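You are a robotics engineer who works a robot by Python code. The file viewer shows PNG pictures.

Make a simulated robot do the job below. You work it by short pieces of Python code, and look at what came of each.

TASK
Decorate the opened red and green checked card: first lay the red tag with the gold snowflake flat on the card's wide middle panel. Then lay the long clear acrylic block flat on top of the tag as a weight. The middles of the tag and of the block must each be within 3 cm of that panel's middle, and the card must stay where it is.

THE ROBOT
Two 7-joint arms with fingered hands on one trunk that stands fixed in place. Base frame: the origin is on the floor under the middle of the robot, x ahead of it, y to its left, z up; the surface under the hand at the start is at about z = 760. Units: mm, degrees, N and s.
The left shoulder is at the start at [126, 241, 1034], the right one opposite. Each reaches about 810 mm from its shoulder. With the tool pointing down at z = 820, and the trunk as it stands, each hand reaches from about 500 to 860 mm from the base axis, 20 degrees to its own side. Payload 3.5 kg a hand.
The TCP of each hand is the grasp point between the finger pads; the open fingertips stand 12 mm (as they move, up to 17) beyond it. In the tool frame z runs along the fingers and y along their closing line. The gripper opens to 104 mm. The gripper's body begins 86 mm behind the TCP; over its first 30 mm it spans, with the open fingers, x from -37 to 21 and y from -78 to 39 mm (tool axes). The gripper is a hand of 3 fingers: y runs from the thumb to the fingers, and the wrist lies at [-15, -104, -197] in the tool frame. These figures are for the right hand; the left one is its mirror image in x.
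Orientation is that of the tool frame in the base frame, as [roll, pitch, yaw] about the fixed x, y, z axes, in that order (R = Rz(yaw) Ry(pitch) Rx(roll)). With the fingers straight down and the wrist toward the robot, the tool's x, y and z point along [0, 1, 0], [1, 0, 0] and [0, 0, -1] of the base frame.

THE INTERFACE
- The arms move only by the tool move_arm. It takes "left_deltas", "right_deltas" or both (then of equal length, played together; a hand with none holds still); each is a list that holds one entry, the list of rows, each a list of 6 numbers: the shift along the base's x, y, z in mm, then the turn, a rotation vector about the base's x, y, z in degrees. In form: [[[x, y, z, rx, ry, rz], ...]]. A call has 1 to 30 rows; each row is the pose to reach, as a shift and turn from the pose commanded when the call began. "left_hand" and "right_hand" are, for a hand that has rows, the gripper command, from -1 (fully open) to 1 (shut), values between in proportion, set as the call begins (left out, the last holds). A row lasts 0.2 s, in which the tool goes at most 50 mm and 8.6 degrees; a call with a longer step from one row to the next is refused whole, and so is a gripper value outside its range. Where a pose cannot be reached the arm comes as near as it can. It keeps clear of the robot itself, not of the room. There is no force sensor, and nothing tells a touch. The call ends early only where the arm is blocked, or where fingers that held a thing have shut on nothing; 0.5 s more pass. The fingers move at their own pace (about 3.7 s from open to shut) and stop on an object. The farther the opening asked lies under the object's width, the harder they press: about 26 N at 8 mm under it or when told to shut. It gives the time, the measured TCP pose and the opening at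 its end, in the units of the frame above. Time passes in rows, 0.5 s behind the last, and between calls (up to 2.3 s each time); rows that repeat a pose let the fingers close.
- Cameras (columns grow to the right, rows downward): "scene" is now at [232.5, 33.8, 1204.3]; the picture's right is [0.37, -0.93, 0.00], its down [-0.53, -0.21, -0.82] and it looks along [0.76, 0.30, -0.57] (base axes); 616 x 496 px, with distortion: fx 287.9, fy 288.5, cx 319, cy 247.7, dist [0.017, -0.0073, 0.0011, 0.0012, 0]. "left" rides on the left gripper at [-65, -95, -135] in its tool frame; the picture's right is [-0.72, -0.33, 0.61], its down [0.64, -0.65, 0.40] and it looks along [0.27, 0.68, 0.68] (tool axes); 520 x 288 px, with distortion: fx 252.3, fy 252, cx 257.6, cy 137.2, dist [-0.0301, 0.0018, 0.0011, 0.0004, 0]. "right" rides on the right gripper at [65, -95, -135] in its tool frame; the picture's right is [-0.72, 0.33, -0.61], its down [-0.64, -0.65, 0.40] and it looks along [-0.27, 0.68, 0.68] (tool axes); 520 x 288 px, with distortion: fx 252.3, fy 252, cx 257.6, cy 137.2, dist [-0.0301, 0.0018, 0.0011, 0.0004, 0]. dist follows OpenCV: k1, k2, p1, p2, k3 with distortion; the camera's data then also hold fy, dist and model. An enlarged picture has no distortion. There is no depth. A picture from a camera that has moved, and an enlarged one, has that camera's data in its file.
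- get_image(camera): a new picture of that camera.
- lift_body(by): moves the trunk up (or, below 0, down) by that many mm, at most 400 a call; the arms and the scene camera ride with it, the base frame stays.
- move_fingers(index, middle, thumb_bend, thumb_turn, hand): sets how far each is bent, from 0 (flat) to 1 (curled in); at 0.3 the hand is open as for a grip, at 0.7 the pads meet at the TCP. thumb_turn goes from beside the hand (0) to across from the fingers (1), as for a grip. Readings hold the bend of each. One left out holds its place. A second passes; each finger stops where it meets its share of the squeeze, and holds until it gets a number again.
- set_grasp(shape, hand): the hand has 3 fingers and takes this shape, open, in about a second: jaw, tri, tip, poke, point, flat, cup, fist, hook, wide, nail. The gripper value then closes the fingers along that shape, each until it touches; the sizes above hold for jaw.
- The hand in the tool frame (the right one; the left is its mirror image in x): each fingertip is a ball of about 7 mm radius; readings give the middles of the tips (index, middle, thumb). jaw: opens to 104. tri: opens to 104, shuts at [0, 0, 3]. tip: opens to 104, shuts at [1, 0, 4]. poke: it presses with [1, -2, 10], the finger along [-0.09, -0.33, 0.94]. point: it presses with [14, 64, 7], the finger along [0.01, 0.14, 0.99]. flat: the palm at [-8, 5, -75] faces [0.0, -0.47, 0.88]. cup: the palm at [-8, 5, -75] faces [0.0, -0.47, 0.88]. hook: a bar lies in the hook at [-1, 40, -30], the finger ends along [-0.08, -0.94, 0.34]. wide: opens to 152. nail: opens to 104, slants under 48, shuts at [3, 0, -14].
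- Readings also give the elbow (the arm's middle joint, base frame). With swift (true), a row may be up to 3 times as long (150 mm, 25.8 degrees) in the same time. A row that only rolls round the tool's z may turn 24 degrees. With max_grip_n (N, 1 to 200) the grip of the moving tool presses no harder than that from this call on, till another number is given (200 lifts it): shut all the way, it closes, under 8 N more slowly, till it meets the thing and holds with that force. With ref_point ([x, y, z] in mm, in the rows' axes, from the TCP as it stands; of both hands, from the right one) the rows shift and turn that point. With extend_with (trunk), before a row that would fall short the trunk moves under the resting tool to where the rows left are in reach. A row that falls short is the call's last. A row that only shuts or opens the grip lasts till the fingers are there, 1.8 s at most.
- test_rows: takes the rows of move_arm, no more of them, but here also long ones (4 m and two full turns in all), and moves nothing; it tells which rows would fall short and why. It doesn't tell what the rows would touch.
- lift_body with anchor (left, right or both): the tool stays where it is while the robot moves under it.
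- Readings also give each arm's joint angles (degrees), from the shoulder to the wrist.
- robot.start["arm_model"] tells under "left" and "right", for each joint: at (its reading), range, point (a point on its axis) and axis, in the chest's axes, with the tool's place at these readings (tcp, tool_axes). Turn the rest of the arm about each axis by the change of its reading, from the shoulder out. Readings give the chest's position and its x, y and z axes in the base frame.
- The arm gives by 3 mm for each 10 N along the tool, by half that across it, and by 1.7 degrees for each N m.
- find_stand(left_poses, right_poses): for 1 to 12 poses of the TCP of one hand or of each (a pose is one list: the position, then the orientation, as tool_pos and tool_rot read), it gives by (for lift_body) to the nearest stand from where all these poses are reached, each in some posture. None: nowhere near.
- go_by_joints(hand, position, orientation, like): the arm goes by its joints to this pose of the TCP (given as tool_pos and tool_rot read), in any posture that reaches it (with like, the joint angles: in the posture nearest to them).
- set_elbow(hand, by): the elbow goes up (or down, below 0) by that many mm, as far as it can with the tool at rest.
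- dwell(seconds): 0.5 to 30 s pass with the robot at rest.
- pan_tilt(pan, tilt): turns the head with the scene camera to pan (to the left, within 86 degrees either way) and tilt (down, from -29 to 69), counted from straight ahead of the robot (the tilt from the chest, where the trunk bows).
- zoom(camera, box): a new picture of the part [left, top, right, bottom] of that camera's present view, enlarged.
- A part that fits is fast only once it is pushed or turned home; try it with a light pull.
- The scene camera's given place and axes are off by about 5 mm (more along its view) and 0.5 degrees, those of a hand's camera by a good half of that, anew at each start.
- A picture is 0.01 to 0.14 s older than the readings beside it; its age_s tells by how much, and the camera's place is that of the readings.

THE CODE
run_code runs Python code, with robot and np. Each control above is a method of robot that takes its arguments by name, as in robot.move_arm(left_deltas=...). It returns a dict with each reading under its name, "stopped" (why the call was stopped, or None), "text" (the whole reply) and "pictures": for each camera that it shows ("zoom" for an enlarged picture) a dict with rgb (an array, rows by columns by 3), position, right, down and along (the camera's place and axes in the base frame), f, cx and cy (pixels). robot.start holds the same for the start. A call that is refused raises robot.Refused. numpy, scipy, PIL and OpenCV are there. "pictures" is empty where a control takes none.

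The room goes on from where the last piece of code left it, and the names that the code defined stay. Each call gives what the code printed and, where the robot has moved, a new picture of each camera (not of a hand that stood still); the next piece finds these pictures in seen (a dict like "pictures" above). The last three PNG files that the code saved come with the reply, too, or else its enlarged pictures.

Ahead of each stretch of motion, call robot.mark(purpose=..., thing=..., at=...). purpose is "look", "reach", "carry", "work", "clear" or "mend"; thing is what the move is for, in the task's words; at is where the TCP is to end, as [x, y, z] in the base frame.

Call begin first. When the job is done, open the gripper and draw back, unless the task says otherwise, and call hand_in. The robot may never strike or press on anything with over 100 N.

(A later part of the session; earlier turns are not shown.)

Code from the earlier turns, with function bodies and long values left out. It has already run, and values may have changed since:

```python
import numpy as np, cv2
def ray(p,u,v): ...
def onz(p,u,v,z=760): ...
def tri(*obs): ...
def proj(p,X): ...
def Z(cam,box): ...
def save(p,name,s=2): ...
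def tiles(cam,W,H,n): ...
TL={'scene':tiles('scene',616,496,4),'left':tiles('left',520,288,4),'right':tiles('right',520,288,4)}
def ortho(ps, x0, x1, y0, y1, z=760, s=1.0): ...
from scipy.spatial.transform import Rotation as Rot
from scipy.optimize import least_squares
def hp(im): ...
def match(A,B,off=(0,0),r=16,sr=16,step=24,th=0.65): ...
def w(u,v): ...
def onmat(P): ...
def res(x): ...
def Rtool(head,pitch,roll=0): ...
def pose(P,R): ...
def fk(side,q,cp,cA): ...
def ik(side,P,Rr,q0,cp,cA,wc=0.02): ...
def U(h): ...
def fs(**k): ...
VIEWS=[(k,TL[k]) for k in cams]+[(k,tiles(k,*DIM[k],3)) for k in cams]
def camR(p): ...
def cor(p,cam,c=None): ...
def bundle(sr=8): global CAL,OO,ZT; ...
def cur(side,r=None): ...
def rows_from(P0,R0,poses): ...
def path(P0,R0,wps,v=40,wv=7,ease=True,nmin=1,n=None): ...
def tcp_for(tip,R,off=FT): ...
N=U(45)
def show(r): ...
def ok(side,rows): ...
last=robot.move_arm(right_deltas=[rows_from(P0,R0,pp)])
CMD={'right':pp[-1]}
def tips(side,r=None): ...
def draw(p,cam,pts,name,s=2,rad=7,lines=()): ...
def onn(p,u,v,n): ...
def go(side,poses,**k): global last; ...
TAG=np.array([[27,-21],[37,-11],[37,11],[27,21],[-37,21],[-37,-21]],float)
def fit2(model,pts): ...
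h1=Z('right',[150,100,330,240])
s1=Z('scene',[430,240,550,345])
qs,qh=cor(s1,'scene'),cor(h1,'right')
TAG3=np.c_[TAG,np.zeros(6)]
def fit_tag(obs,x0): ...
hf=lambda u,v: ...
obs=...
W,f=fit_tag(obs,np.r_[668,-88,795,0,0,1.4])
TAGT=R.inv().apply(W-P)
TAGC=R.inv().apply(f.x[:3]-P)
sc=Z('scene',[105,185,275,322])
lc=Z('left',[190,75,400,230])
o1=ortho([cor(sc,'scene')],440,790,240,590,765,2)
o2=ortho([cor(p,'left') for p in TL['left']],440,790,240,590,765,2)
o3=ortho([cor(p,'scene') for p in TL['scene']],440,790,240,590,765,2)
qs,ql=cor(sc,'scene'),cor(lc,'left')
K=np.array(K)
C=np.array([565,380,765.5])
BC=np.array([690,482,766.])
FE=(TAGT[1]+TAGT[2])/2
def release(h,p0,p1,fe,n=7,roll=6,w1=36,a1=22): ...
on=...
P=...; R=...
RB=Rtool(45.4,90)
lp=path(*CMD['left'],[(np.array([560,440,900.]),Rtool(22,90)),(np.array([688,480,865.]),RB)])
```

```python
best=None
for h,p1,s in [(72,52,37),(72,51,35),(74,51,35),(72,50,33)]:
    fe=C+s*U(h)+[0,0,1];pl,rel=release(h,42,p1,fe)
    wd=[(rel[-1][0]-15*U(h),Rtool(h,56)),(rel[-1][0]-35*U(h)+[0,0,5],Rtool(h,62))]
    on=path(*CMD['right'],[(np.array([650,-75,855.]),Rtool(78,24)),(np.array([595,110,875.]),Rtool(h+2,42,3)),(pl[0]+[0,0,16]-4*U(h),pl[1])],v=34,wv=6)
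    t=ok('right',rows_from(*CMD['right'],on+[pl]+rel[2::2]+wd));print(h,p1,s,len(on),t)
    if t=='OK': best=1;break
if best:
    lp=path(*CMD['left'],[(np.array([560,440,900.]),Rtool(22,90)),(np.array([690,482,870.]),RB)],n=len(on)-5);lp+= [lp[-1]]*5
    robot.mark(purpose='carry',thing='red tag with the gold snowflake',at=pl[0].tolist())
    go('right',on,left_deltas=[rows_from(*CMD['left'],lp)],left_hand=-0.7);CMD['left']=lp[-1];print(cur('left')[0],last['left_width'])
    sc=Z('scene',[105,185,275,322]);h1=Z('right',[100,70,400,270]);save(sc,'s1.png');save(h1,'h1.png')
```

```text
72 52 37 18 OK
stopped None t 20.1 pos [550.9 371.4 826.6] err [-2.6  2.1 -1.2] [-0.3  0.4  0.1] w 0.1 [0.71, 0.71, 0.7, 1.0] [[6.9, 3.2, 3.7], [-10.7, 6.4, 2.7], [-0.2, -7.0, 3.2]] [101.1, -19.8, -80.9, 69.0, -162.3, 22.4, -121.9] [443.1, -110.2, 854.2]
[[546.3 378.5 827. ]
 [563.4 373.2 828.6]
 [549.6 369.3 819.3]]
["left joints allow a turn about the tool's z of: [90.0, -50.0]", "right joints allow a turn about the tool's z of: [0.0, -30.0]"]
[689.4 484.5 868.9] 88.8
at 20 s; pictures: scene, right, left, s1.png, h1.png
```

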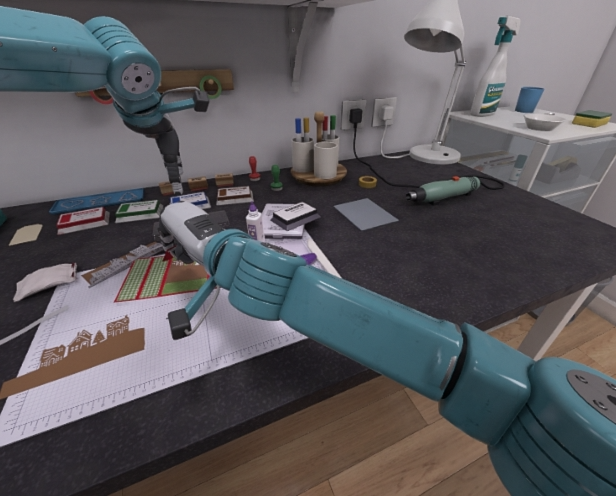

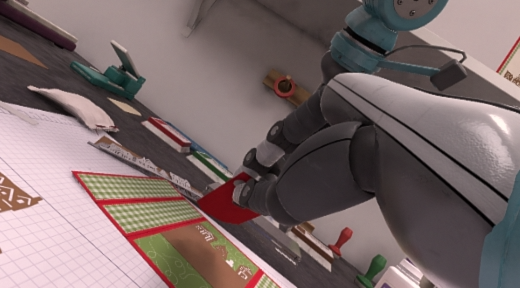

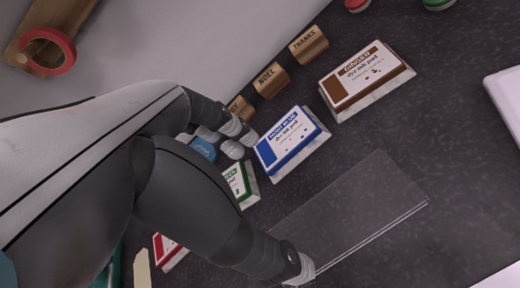

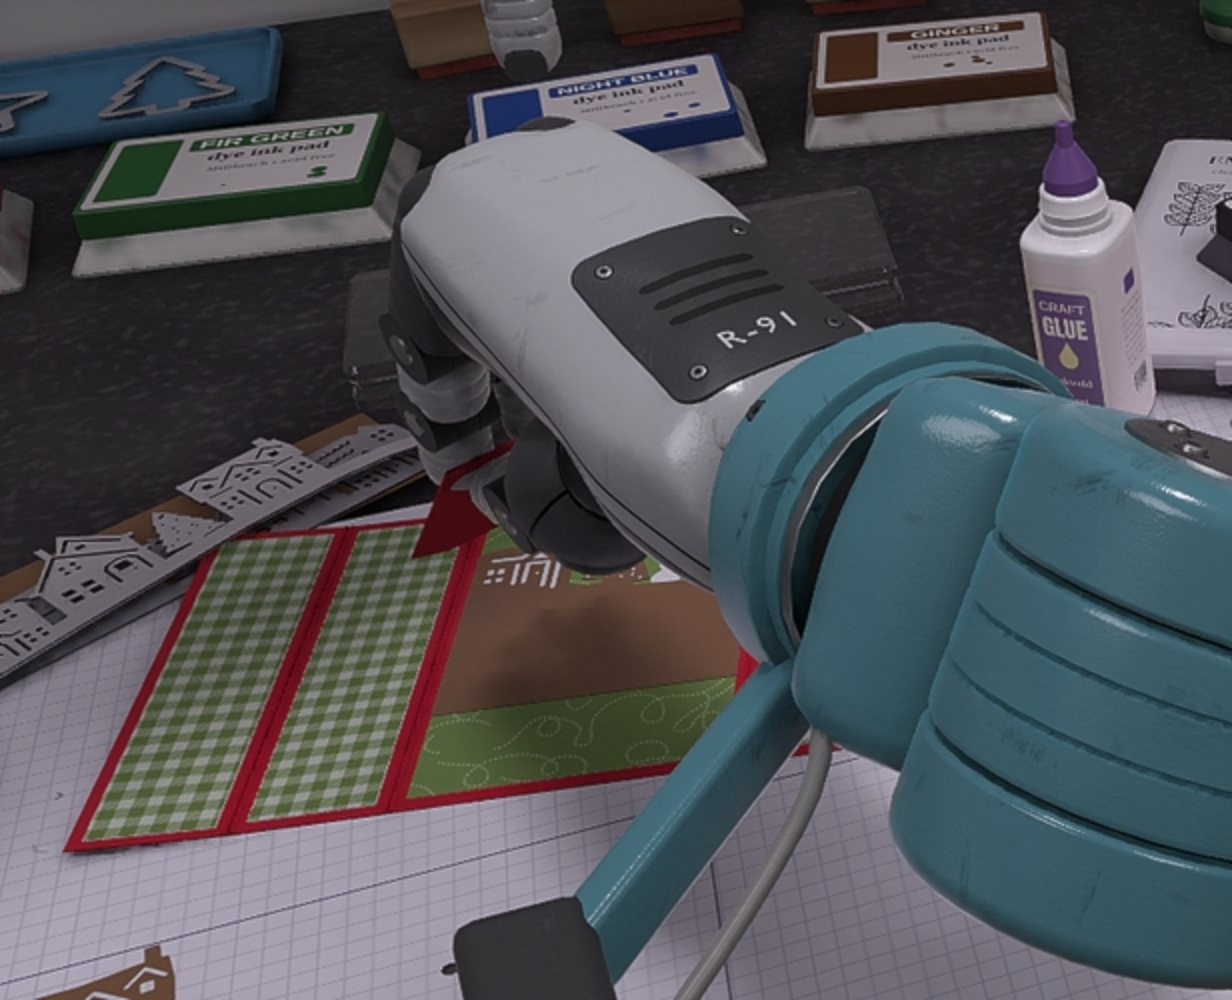

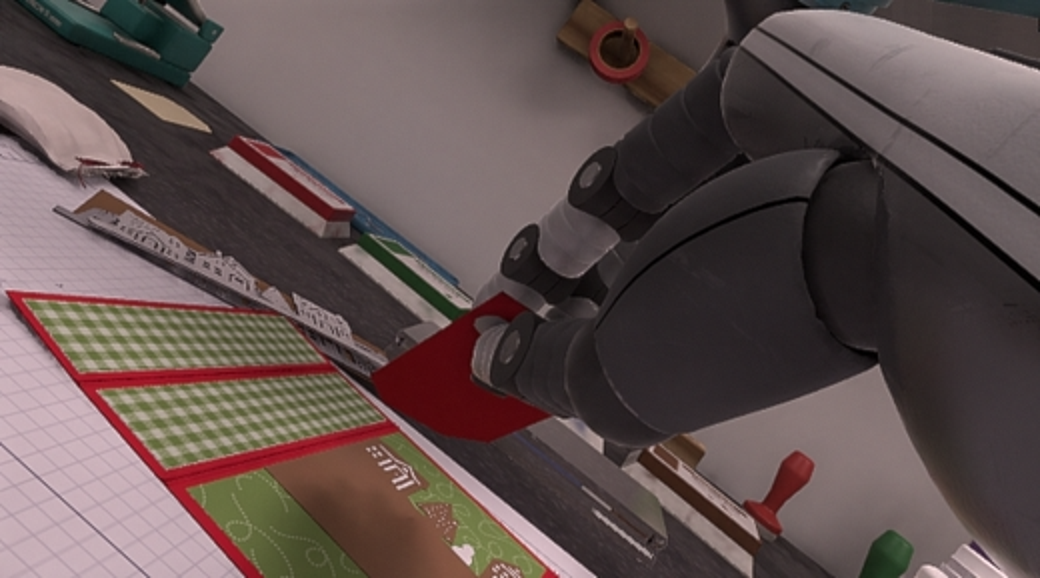

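```python
qh=cor(h1,'right');qs2=cor(sc,'scene')
for s_,h_ in [((64,854),(6,291)),((390,813),(165,480)),((479,514),(392,424)),((775,479),(556,573))]:
    print(tri((qs,*hf(*s_)),(qh,*hf(*h_))))
print('tag',tri((qs2,*hf(412,557)),(qh,*hf(371,376))),tri((qs2,*hf(446,471)),(qh,*hf(502,292))))
P,R=cur('right');print(P+R.apply(TAGT))
for P_,R_ in [pl]+rel: print(P_)
print(rel[-1][0]+rel[-1][1].apply([0,-26,3]))
print(robot.test_rows(right_deltas=[rows_from(*CMD['right'],[pl]+rel+wd)])['text'])
```

```text
(array([463.5, 431.9, 764.3]), [1.0, 1.0])
(array([503.7, 387.2, 756.8]), [0.6, 0.6])
(array([593. , 446.8, 760.3]), [0.4, 0.4])
(array([628.6, 379.1, 765.5]), [1.3, 1.3])
tag (array([551.1, 416.3, 785.6]), [0.4, 0.4]) (array([534.1, 370.1, 834.3]), [0.5, 0.5])
[[590.  400.  788.3]
 [582.7 409.8 781.1]
 [561.8 416.6 780.7]
 [550.  412.9 787.6]
 [535.3 370.  832.6]
 [575.2 357.1 833.4]]
[554.7 373.1 811.8]
[554.6 372.  810.5]
[554.5 371.2 809. ]
[554.4 370.6 807.3]
[554.3 370.3 805.3]
[554.2 370.2 803.2]
[554.1 370.5 800.8]
[554.  371.  798.2]
[548.2 353.3 779.9]
every row is in reach
right fingertips at the last pose, as now bent (base frame): [[536.0, 346.0, 801.0], [553.0, 343.0, 804.0], [539.0, 335.0, 797.0]]
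at 20 s; pictures: scene
```

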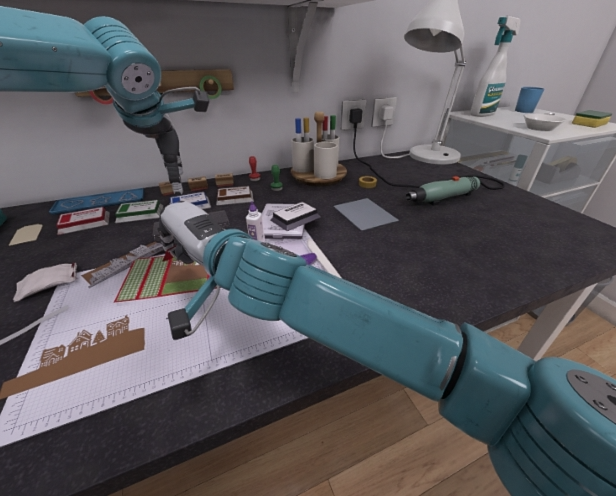

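```python
CMD['right']=(cur('right')[0],CMD['right'][1])
t=ok('right',rows_from(*CMD['right'],[pl]+rel+wd));print(t)
if t=='OK':
    P=CMD['right'][0]
    go('right',[(P+(pl[0]-P)*e,pl[1]) for e in (.45,.8,1)])
    ha=Z('right',[100,120,340,280]);save(ha,'ha.png')
    rel2=[(pl[0]-1.2*U(h),Rtool(h,42.6,5.6))]+rel
    go('right',rel2,right_hand=1-2*36/104)
    sc=Z('scene',[105,185,275,322]);h1=Z('right',[100,120,340,280]);save(sc,'s1.png');save(h1,'h1.png')
```

```text
OK
stopped None t 21.1 pos [555.  372.5 812.9] err [ 0.3 -0.6  1.1] [-0.3  0.4  0.1] w 0.1 [0.71, 0.71, 0.7, 1.0] [[6.9, 3.2, 3.7], [-10.7, 6.4, 2.7], [-0.2, -7.0, 3.2]] [99.0, -20.3, -81.3, 66.7, -164.1, 20.2, -122.2] [439.8, -108.3, 845.9]
[[550.4 379.6 813.3]
 [567.5 374.3 814.9]
 [553.7 370.4 805.6]]
["right joints allow a turn about the tool's z of: [0.0, -30.0]"]
stopped None t 23.2 pos [554.5 372.5 800.1] err [0.5 1.5 1.9] [-0.1 -0.1  0.2] w 35.3 [0.57, 0.57, 0.57, 1.0] [[7.5, 24.0, 3.5], [-11.8, 24.9, 2.3], [-0.5, -26.4, 3.0]] [116.7, -22.8, -97.3, 60.3, -134.6, 13.7, -129.3] [444.8, -96.8, 918.0]
[[553.8 394.9 812.1]
 [572.2 389.  813.6]
 [549.2 354.3 781.5]]
["right joints allow a turn about the tool's z of: [10.0, 0.0]"]
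at 23 s; pictures: scene, right, ha.png, s1.png, h1.png
```

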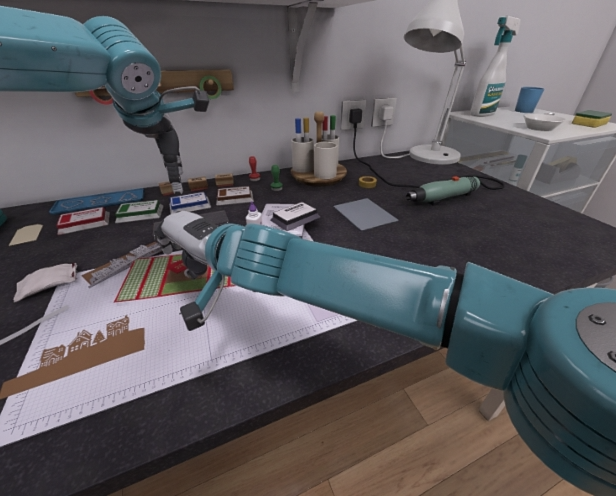

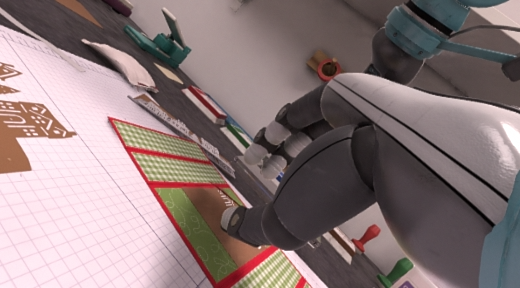

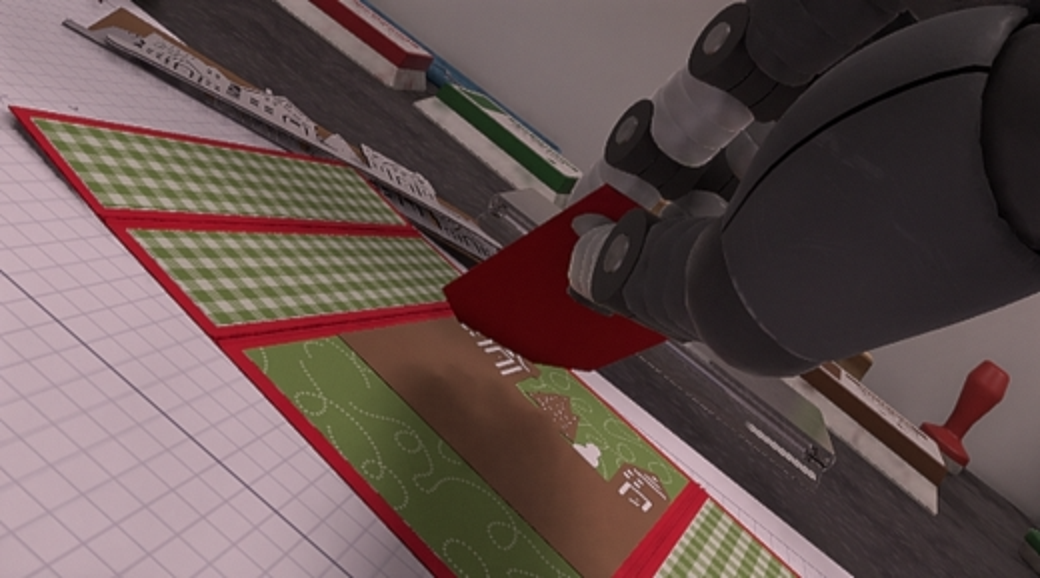

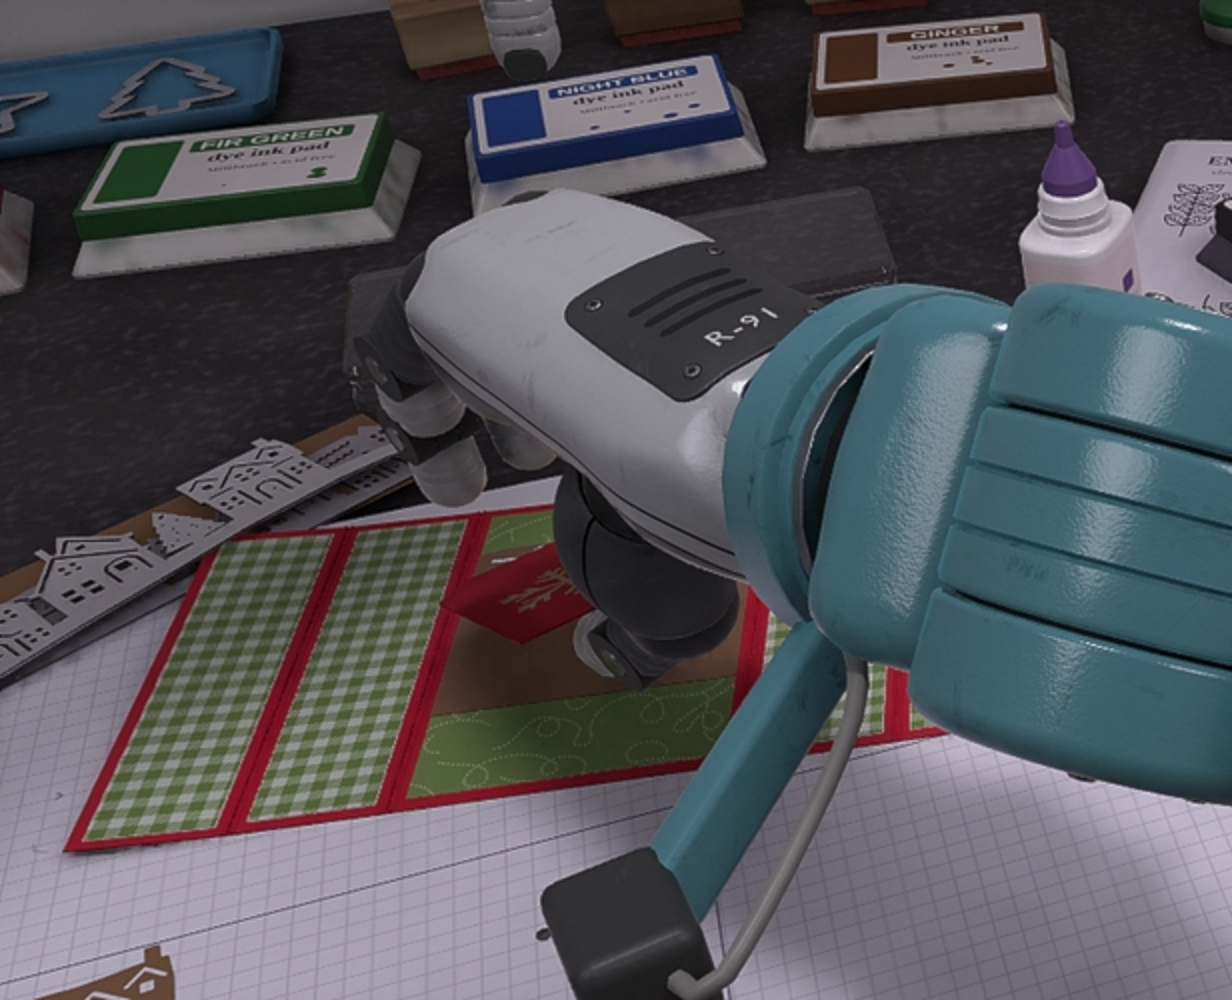

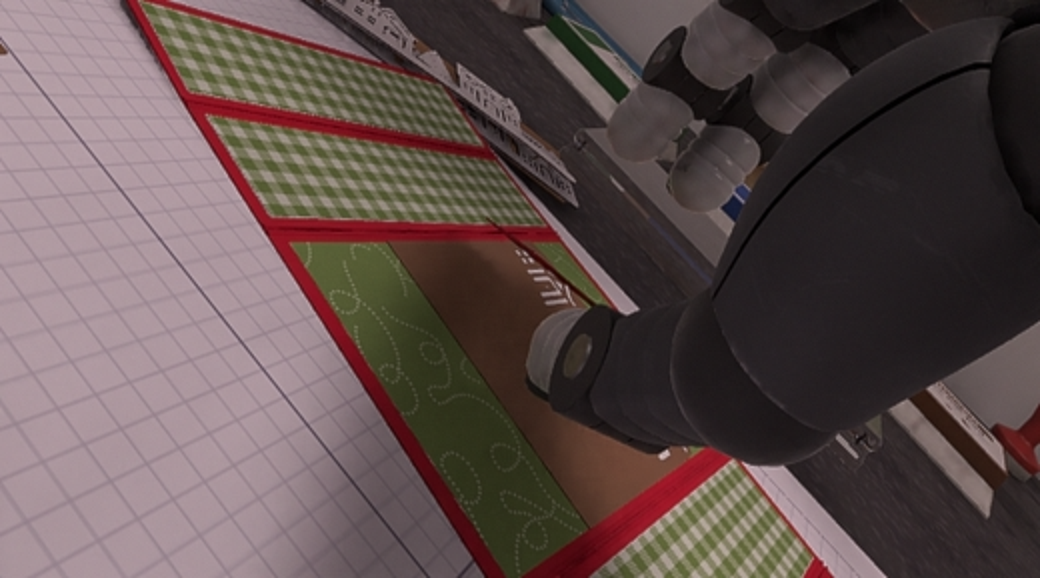

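```python
qh=cor(h1,'right');qs2=cor(sc,'scene')
for s_ in [(441,604),(520,642)]: print(tri((qs2,*hf(*s_)),(qh,*hf(485,219))),onz(qs2,*hf(*s_),766))
s2=Z('scene',[152,245,207,290]);h2=Z('right',[190,155,280,215]);save(s2,'s1.png');save(h2,'h1.png')
```

```text
(array([560.4, 427.6, 760.5]), [0.2, 0.2]) [556.2 420.9 766. ]
(array([531.6, 372.8, 785.3]), [5.2, 5.2]) [552.5 393.  766. ]
at 23 s; pictures: s1.png, h1.png
```

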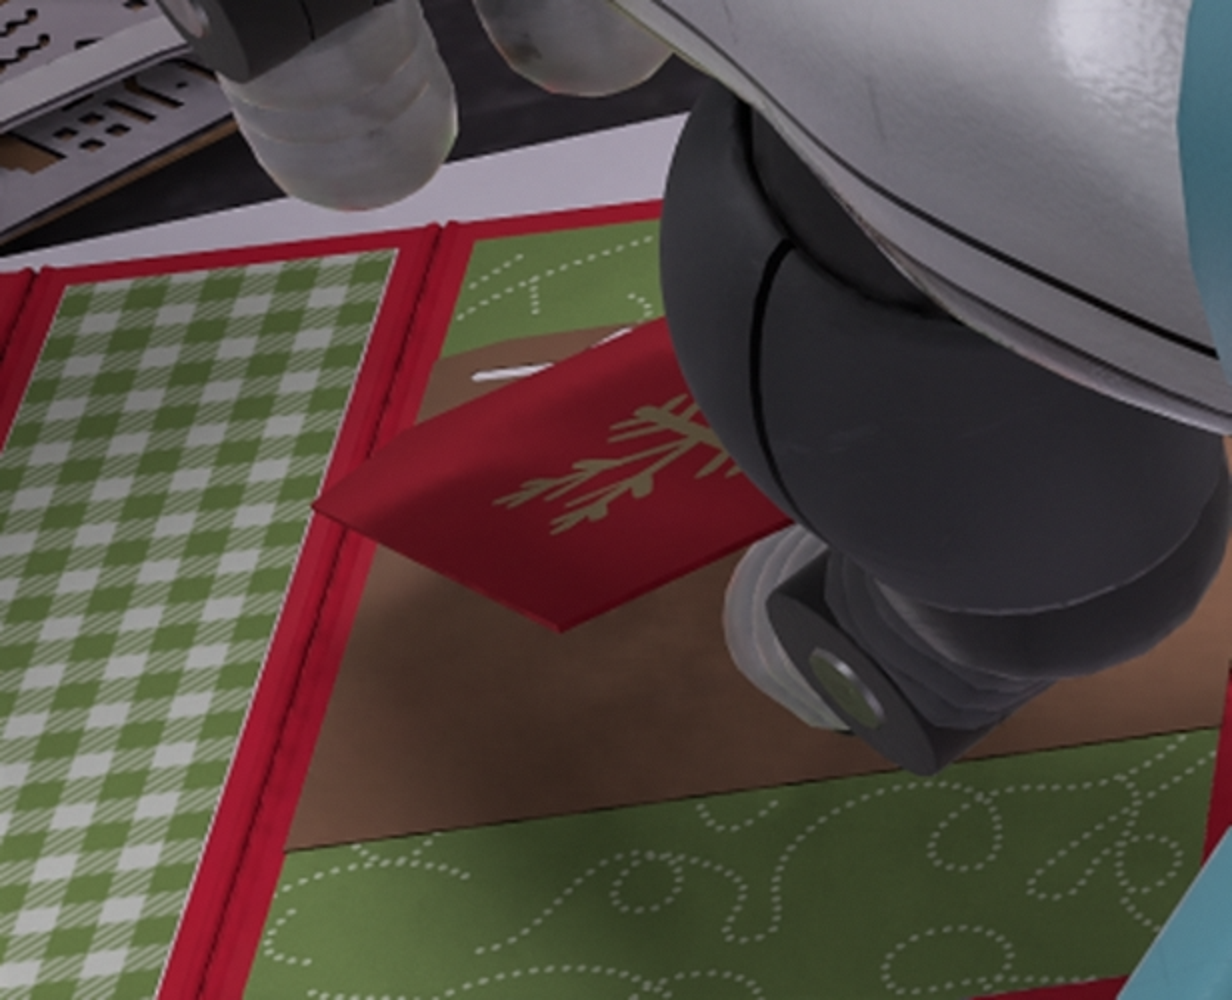

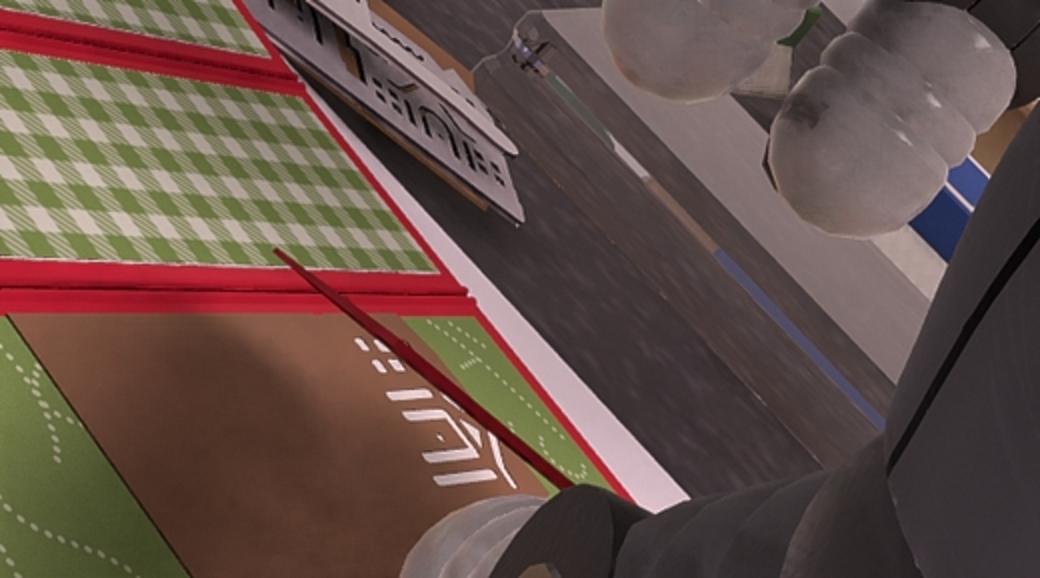

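```python
P=CMD['right'][0]
wd=[(P-s*U(h)+[0,0,dz],Rtool(h,p)) for s,dz,p in [(4,-1.5,53),(10,-3,55),(17,-3.5,57),(26,-3,59),(36,0,61)]]
t=ok('right',rows_from(*CMD['right'],wd));print(t)
if t=='OK':
    robot.mark(purpose='clear',thing='red tag with the gold snowflake',at=wd[-1][0].tolist())
    go('right',wd)
    sc=Z('scene',[105,185,275,322]);h1=Z('right',[100,100,340,260]);save(sc,'s1.png');save(h1,'h1.png')
```

```text
OK
stopped None t 24.7 pos [542.5 335.6 800.3] err [-0.4 -1.2  2.1] [-0.3 -0.1  0.1] w 35.3 [0.57, 0.57, 0.57, 1.0] [[7.5, 24.0, 3.5], [-11.8, 24.9, 2.3], [-0.5, -26.4, 3.0]] [120.5, -17.8, -94.8, 69.1, -117.3, 24.4, -143.1] [453.2, -122.3, 944.3]
[[542.3 359.5 808.7]
 [560.7 353.8 810.3]
 [536.4 314.8 785. ]]
["right joints allow a turn about the tool's z of: [30.0, 0.0]"]
at 25 s; pictures: scene, right, s1.png, h1.png
```

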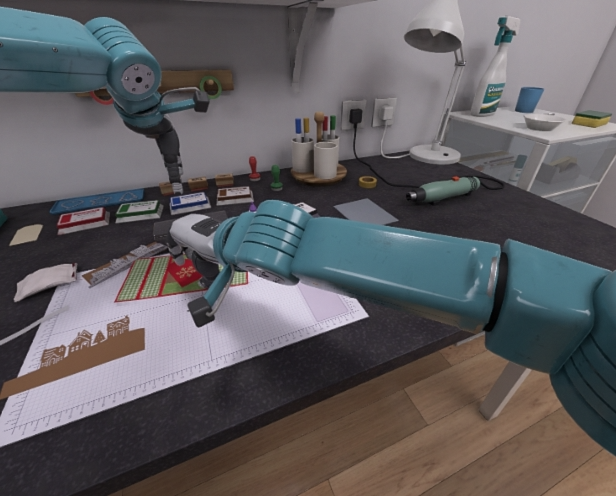

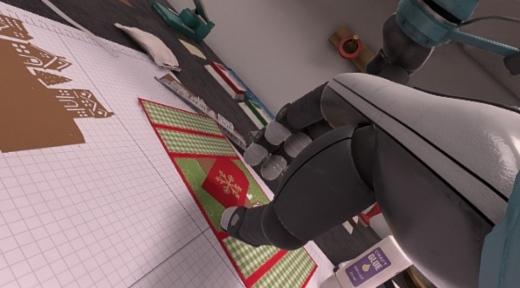

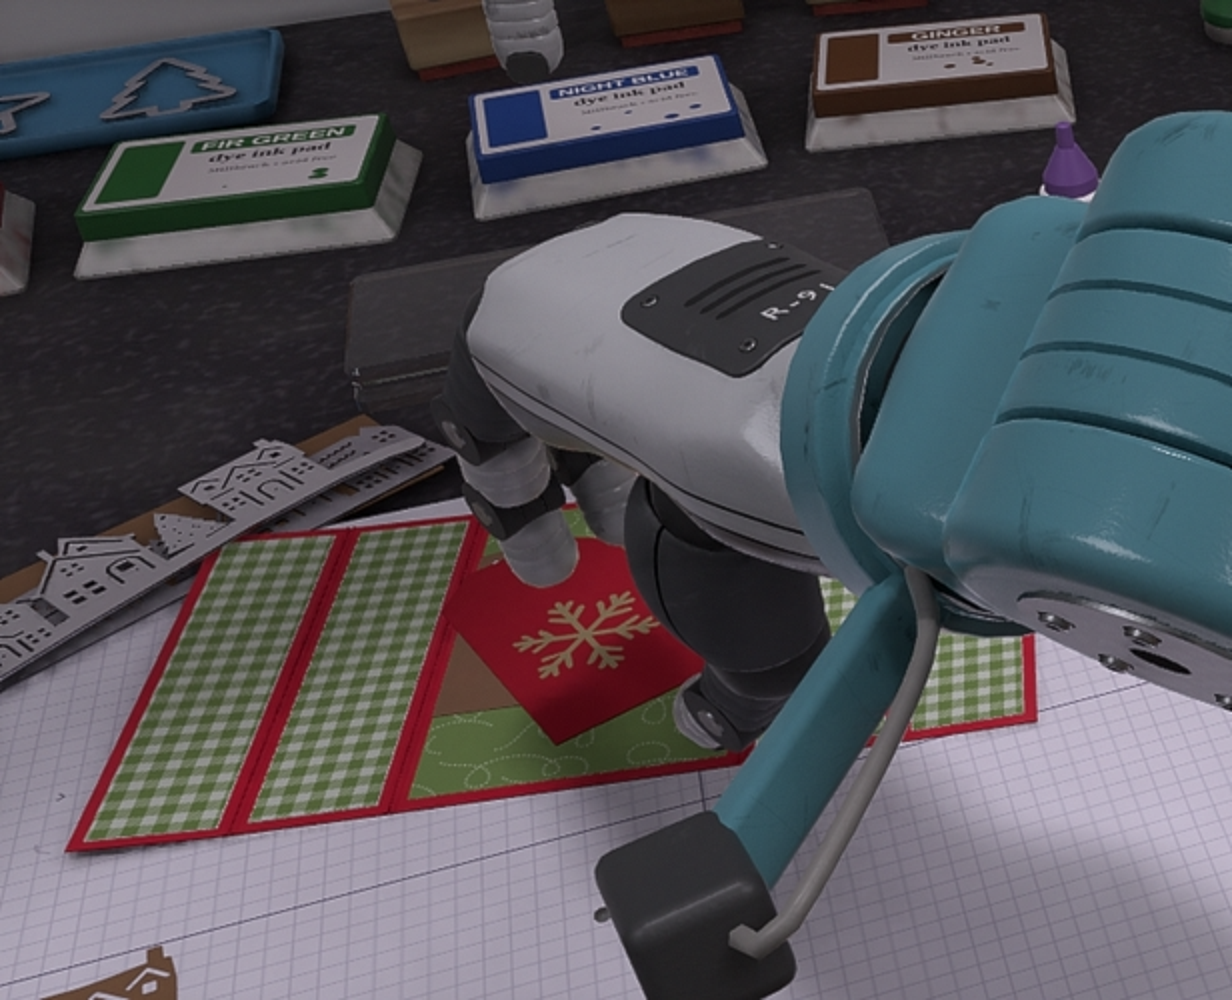

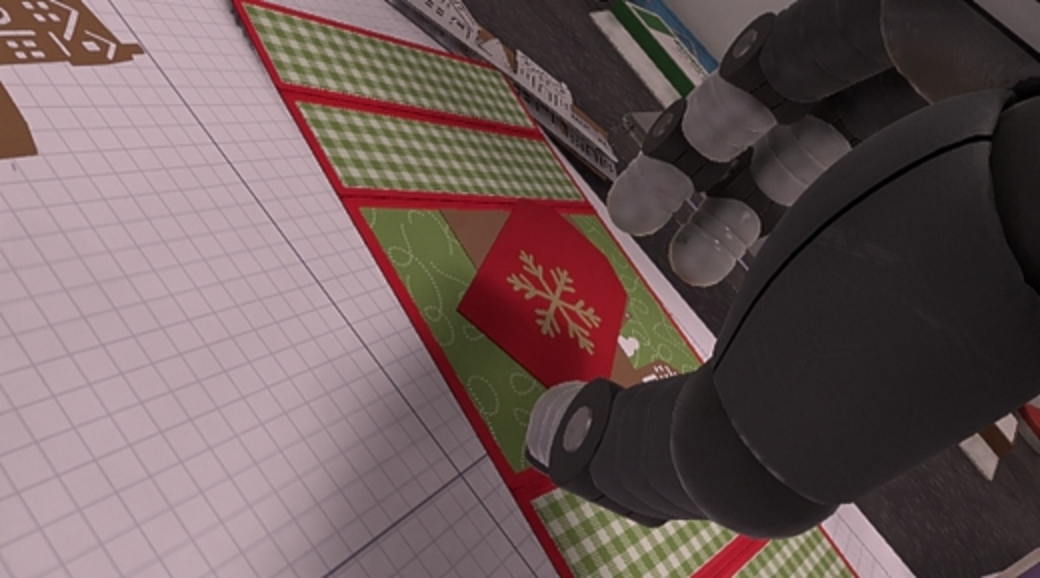

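```python
bk=path(*CMD['right'],[(np.array([545,250,840.]),Rtool(68,61)),(np.array([575,10,880.]),Rtool(55,61))])
t=ok('right',rows_from(*CMD['right'],bk));print(t)
if t=='OK':
    robot.mark(purpose='clear',thing='red tag with the gold snowflake',at=bk[-1][0].tolist())
    go('right',bk,right_hand=-1)
sc=Z('scene',[105,185,275,322]);lb=Z('left',[220,135,460,288]);save(sc,'s1.png')
save(np.clip(lb['rgb']*1.8,0,255).astype(np.uint8),'h1.png')
```

```text
OK
stopped None t 26.8 pos [573.7   9.6 881.9] err [-1.3 -0.4  1.9] [-0.2  0.3  0. ] w 97.2 [0.3, 0.3, 0.35, 0.97] [[5.8, 58.7, 2.7], [-11.2, 59.1, 3.1], [-0.3, -59.7, 1.2]] [129.5, 42.2, -87.5, 123.2, -116.5, 38.5, -133.9] [414.5, -424.1, 974.9]
[[599.3  56.1 907.7]
 [613.5  46.8 907.5]
 [544.2 -33.  852.2]]
["right joints allow a turn about the tool's z of: [330.0, -10.0]"]
at 27 s; pictures: scene, right, s1.png, h1.png
```

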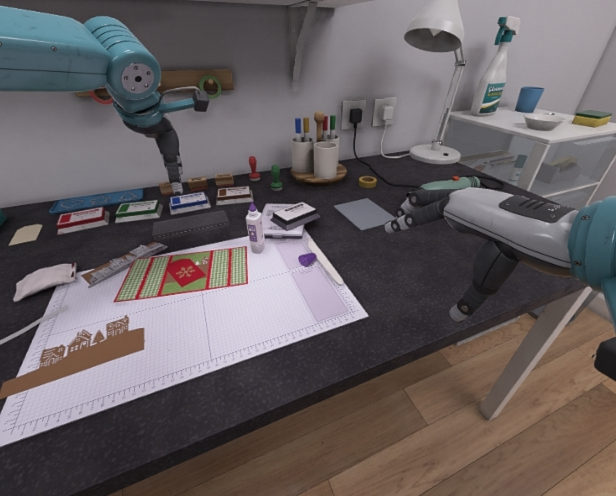

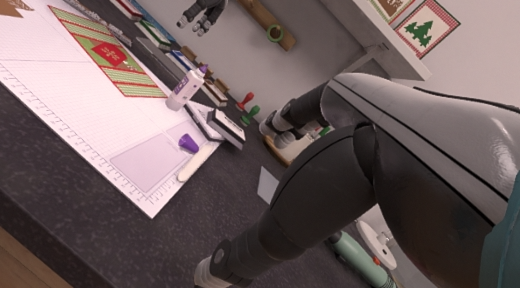

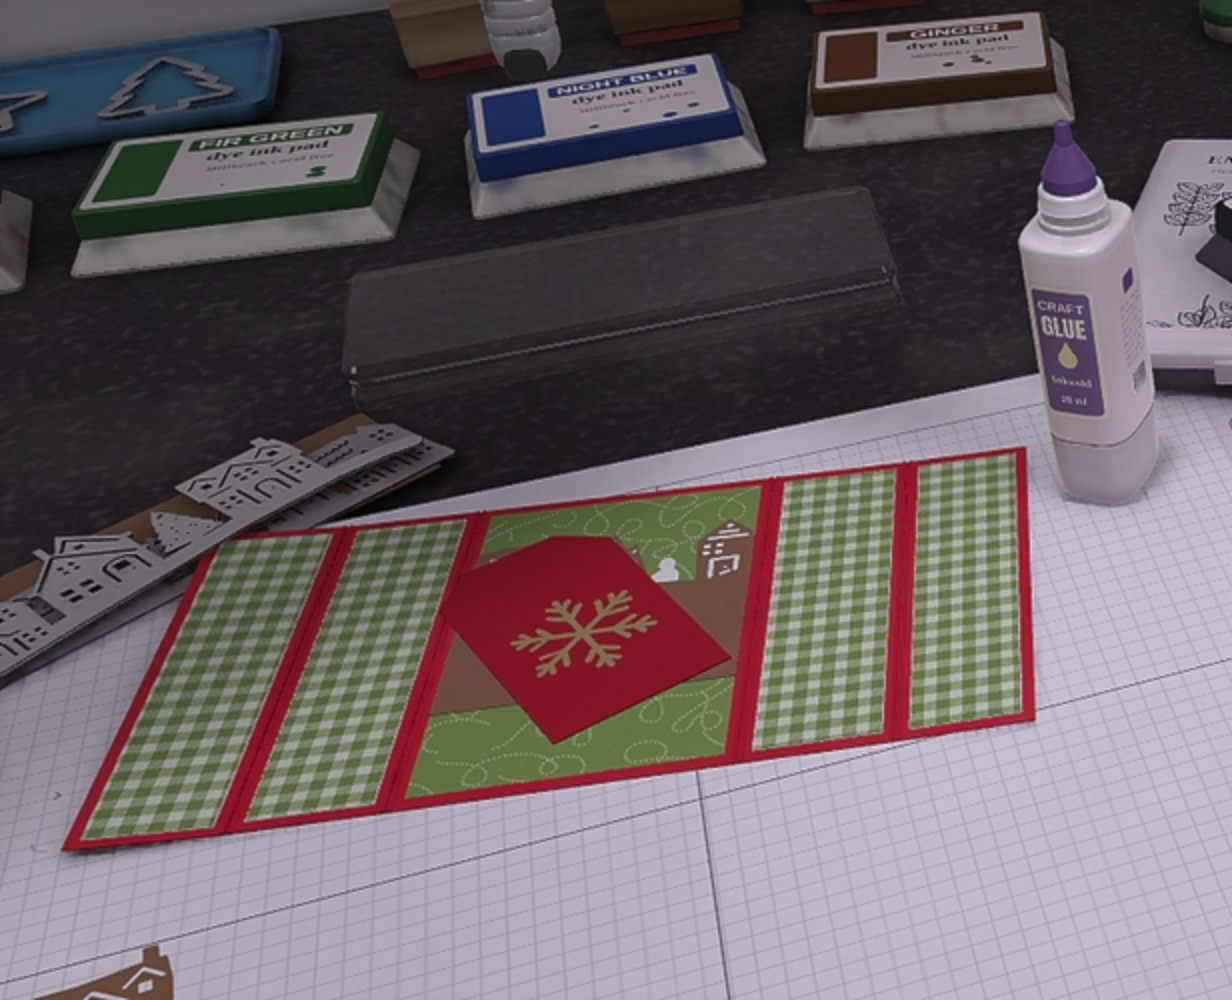

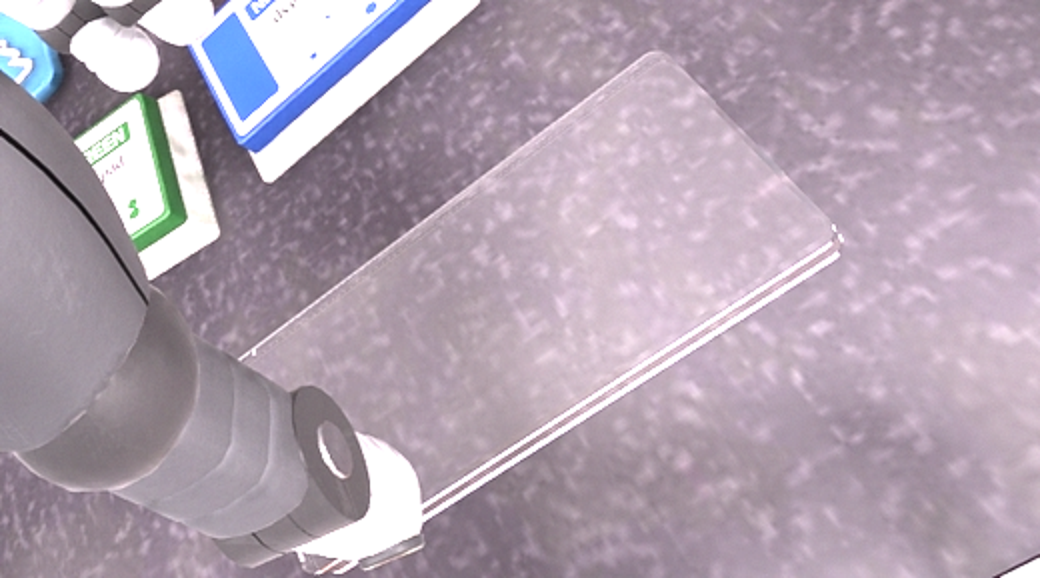

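```python
qs2=cor(sc,'scene');ql=cor(lb,'left')
pts=np.array([onz(qs2,*hf(*uv),766) for uv in [(610,538),(552,536),(461,572),(440,608),(555,744),(730,657)]]);ct,tht,e=fit2(TAG,pts[:,:2]);print('tag',ct,tht,abs(e).max())
for s_,l_ in [((896,275),(845,243)),((865,184),(656,46)),((346,382),(318,582)),((475,218),(268,184)),((394,238),(220,234))]:
    print(tri((qs2,*hf(*s_)),(ql,*hf(*l_))))
for z in (771,773):
    Bq=np.array([onz(ql,*hf(*uv),z) for uv in [(845,243),(656,46),(318,582),(240,357),(424,510),(424,521),(830,246),(838,257)]]);print(Bq,Bq@U(45.4))
lf=Z('left',[150,100,400,288]);draw(lf,'left',tips('left'),'h1.png');print(tips('left'),last['left_fingertips'],cur('left')[0],last['left_tool_rot'])
# table height from two views of the left camera alone
nl=tiles('left',520,288,3)
for z in (757,761,765):
    A_=ortho([cor(p,'left') for p in nl],500,1100,150,750,z)
    for nm,B_ in (('left0',[cor(p,'left') for p in VIEWS[1][1]]),('left1',[cor(p,'left') for p in VIEWS[4][1]]),('scene',[cor(p,'scene') for p in VIEWS[0][1]])):
        m=match(A_,ortho(B_,500,1100,150,750,z),sr=8,step=12,th=.6);print(z,nm,len(m),np.median(m[:,2:4]-m[:,:2],0) if len(m) else None)
```

```text
tag [562.5 385.8] 66.1744345657971 1.175350491237566
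(array([718.5, 404.3, 773.1]), [1.4, 1.4])
(array([760.3, 446. , 774.2]), [1.6, 1.6])
(array([615. , 508.5, 771.2]), [1.8, 1.8])
(array([713.5, 564.5, 760. ]), [1.3, 1.3])
(array([694.4, 579.1, 759.4]), [1.2, 1.2])
[[720.  403.6 771. ]
 [762.7 445.8 771. ]
 [616.1 506.8 771. ]
 [660.6 547.9 771. ]
 [641.  483.  771. ]
 [638.8 482.5 771. ]
 [718.9 406.1 771. ]
 [716.8 404.6 771. ]] [792.9 853.  793.5 854.  794.  792.  793.9 791.4]
[[719.5 403.3 773. ]
 [761.9 445.2 773. ]
 [616.6 505.6 773. ]
 [660.7 546.4 773. ]
 [641.3 482.  773. ]
 [639.1 481.5 773. ]
 [718.5 405.8 773. ]
 [716.4 404.3 773. ]] [792.4 852.  793.  853.  793.5 791.6 793.4 790.9]
[[729.1 516.2 865.3]
 [716.7 528.7 866.1]
 [651.9 448.2 867.5]] [[-6.3, 50.8, 4.5], [11.3, 50.8, 3.7], [0.4, -51.9, 2.5]] [688.8 484.7 869.9] [-179.9, 0.1, 135.1]
757 left0 108 [-2.8 -1.3]
757 left1 89 [-3.3 -4.9]
757 scene 211 [-4.5 -0.1]
761 left0 107 [-2.2  1.3]
761 left1 85 [-2.1 -0. ]
761 scene 211 [-2.3  2.8]
765 left0 133 [-1.6  4. ]
765 left1 85 [-1.   4.8]
765 scene 221 [-0.   5.6]
at 30 s; pictures: h1.png
```

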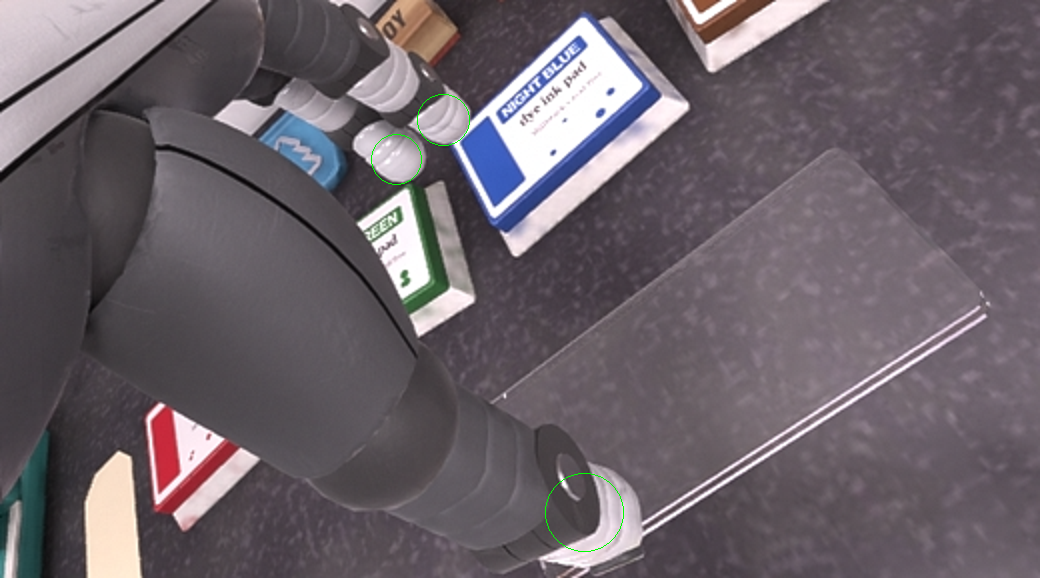

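```python
CMD['left']=cur('left');RB=Rtool(45.3,89.2);PB=np.array([689.6,475.2,774.0])
P=CMD['left'][0]
ps=[(np.r_[(P+(PB-P)*a_)[:2],z],RB) for a_,z in [(.3,848),(.7,820),(1,797),(1,783),(1,776.5),(1,774)]]
robot.mark(purpose='reach',thing='long clear acrylic block',at=PB.tolist())
go('left',ps)
lf=Z('left',[150,70,440,288]);s2=Z('scene',[145,185,240,260]);r2=Z('right',[120,15,210,75])
for p_,n_ in ((lf,'h1.png'),(s2,'s1.png'),(r2,'ha.png')): save(p_,n_)
```

```text
stopped None t 32.0 pos [690.5 473.2 772.8] err [ 0.9 -2.  -1.2] [ 0.1 -0.2  0.4] w 88.8 [0.36, 0.36, 0.36, 0.98] [[-6.3, 50.8, 4.5], [11.3, 50.8, 3.7], [0.4, -51.9, 2.5]] [-17.4, 132.9, 25.0, 86.8, 82.8, -55.2, 81.2] [342.9, 457.7, 1059.1]
[[730.5 505.2 769.2]
 [717.9 517.5 770. ]
 [654.  436.4 769.4]]
["left joints allow a turn about the tool's z of: [100.0, -60.0]"]
at 32 s; pictures: scene, left, h1.png, s1.png, ha.png
```

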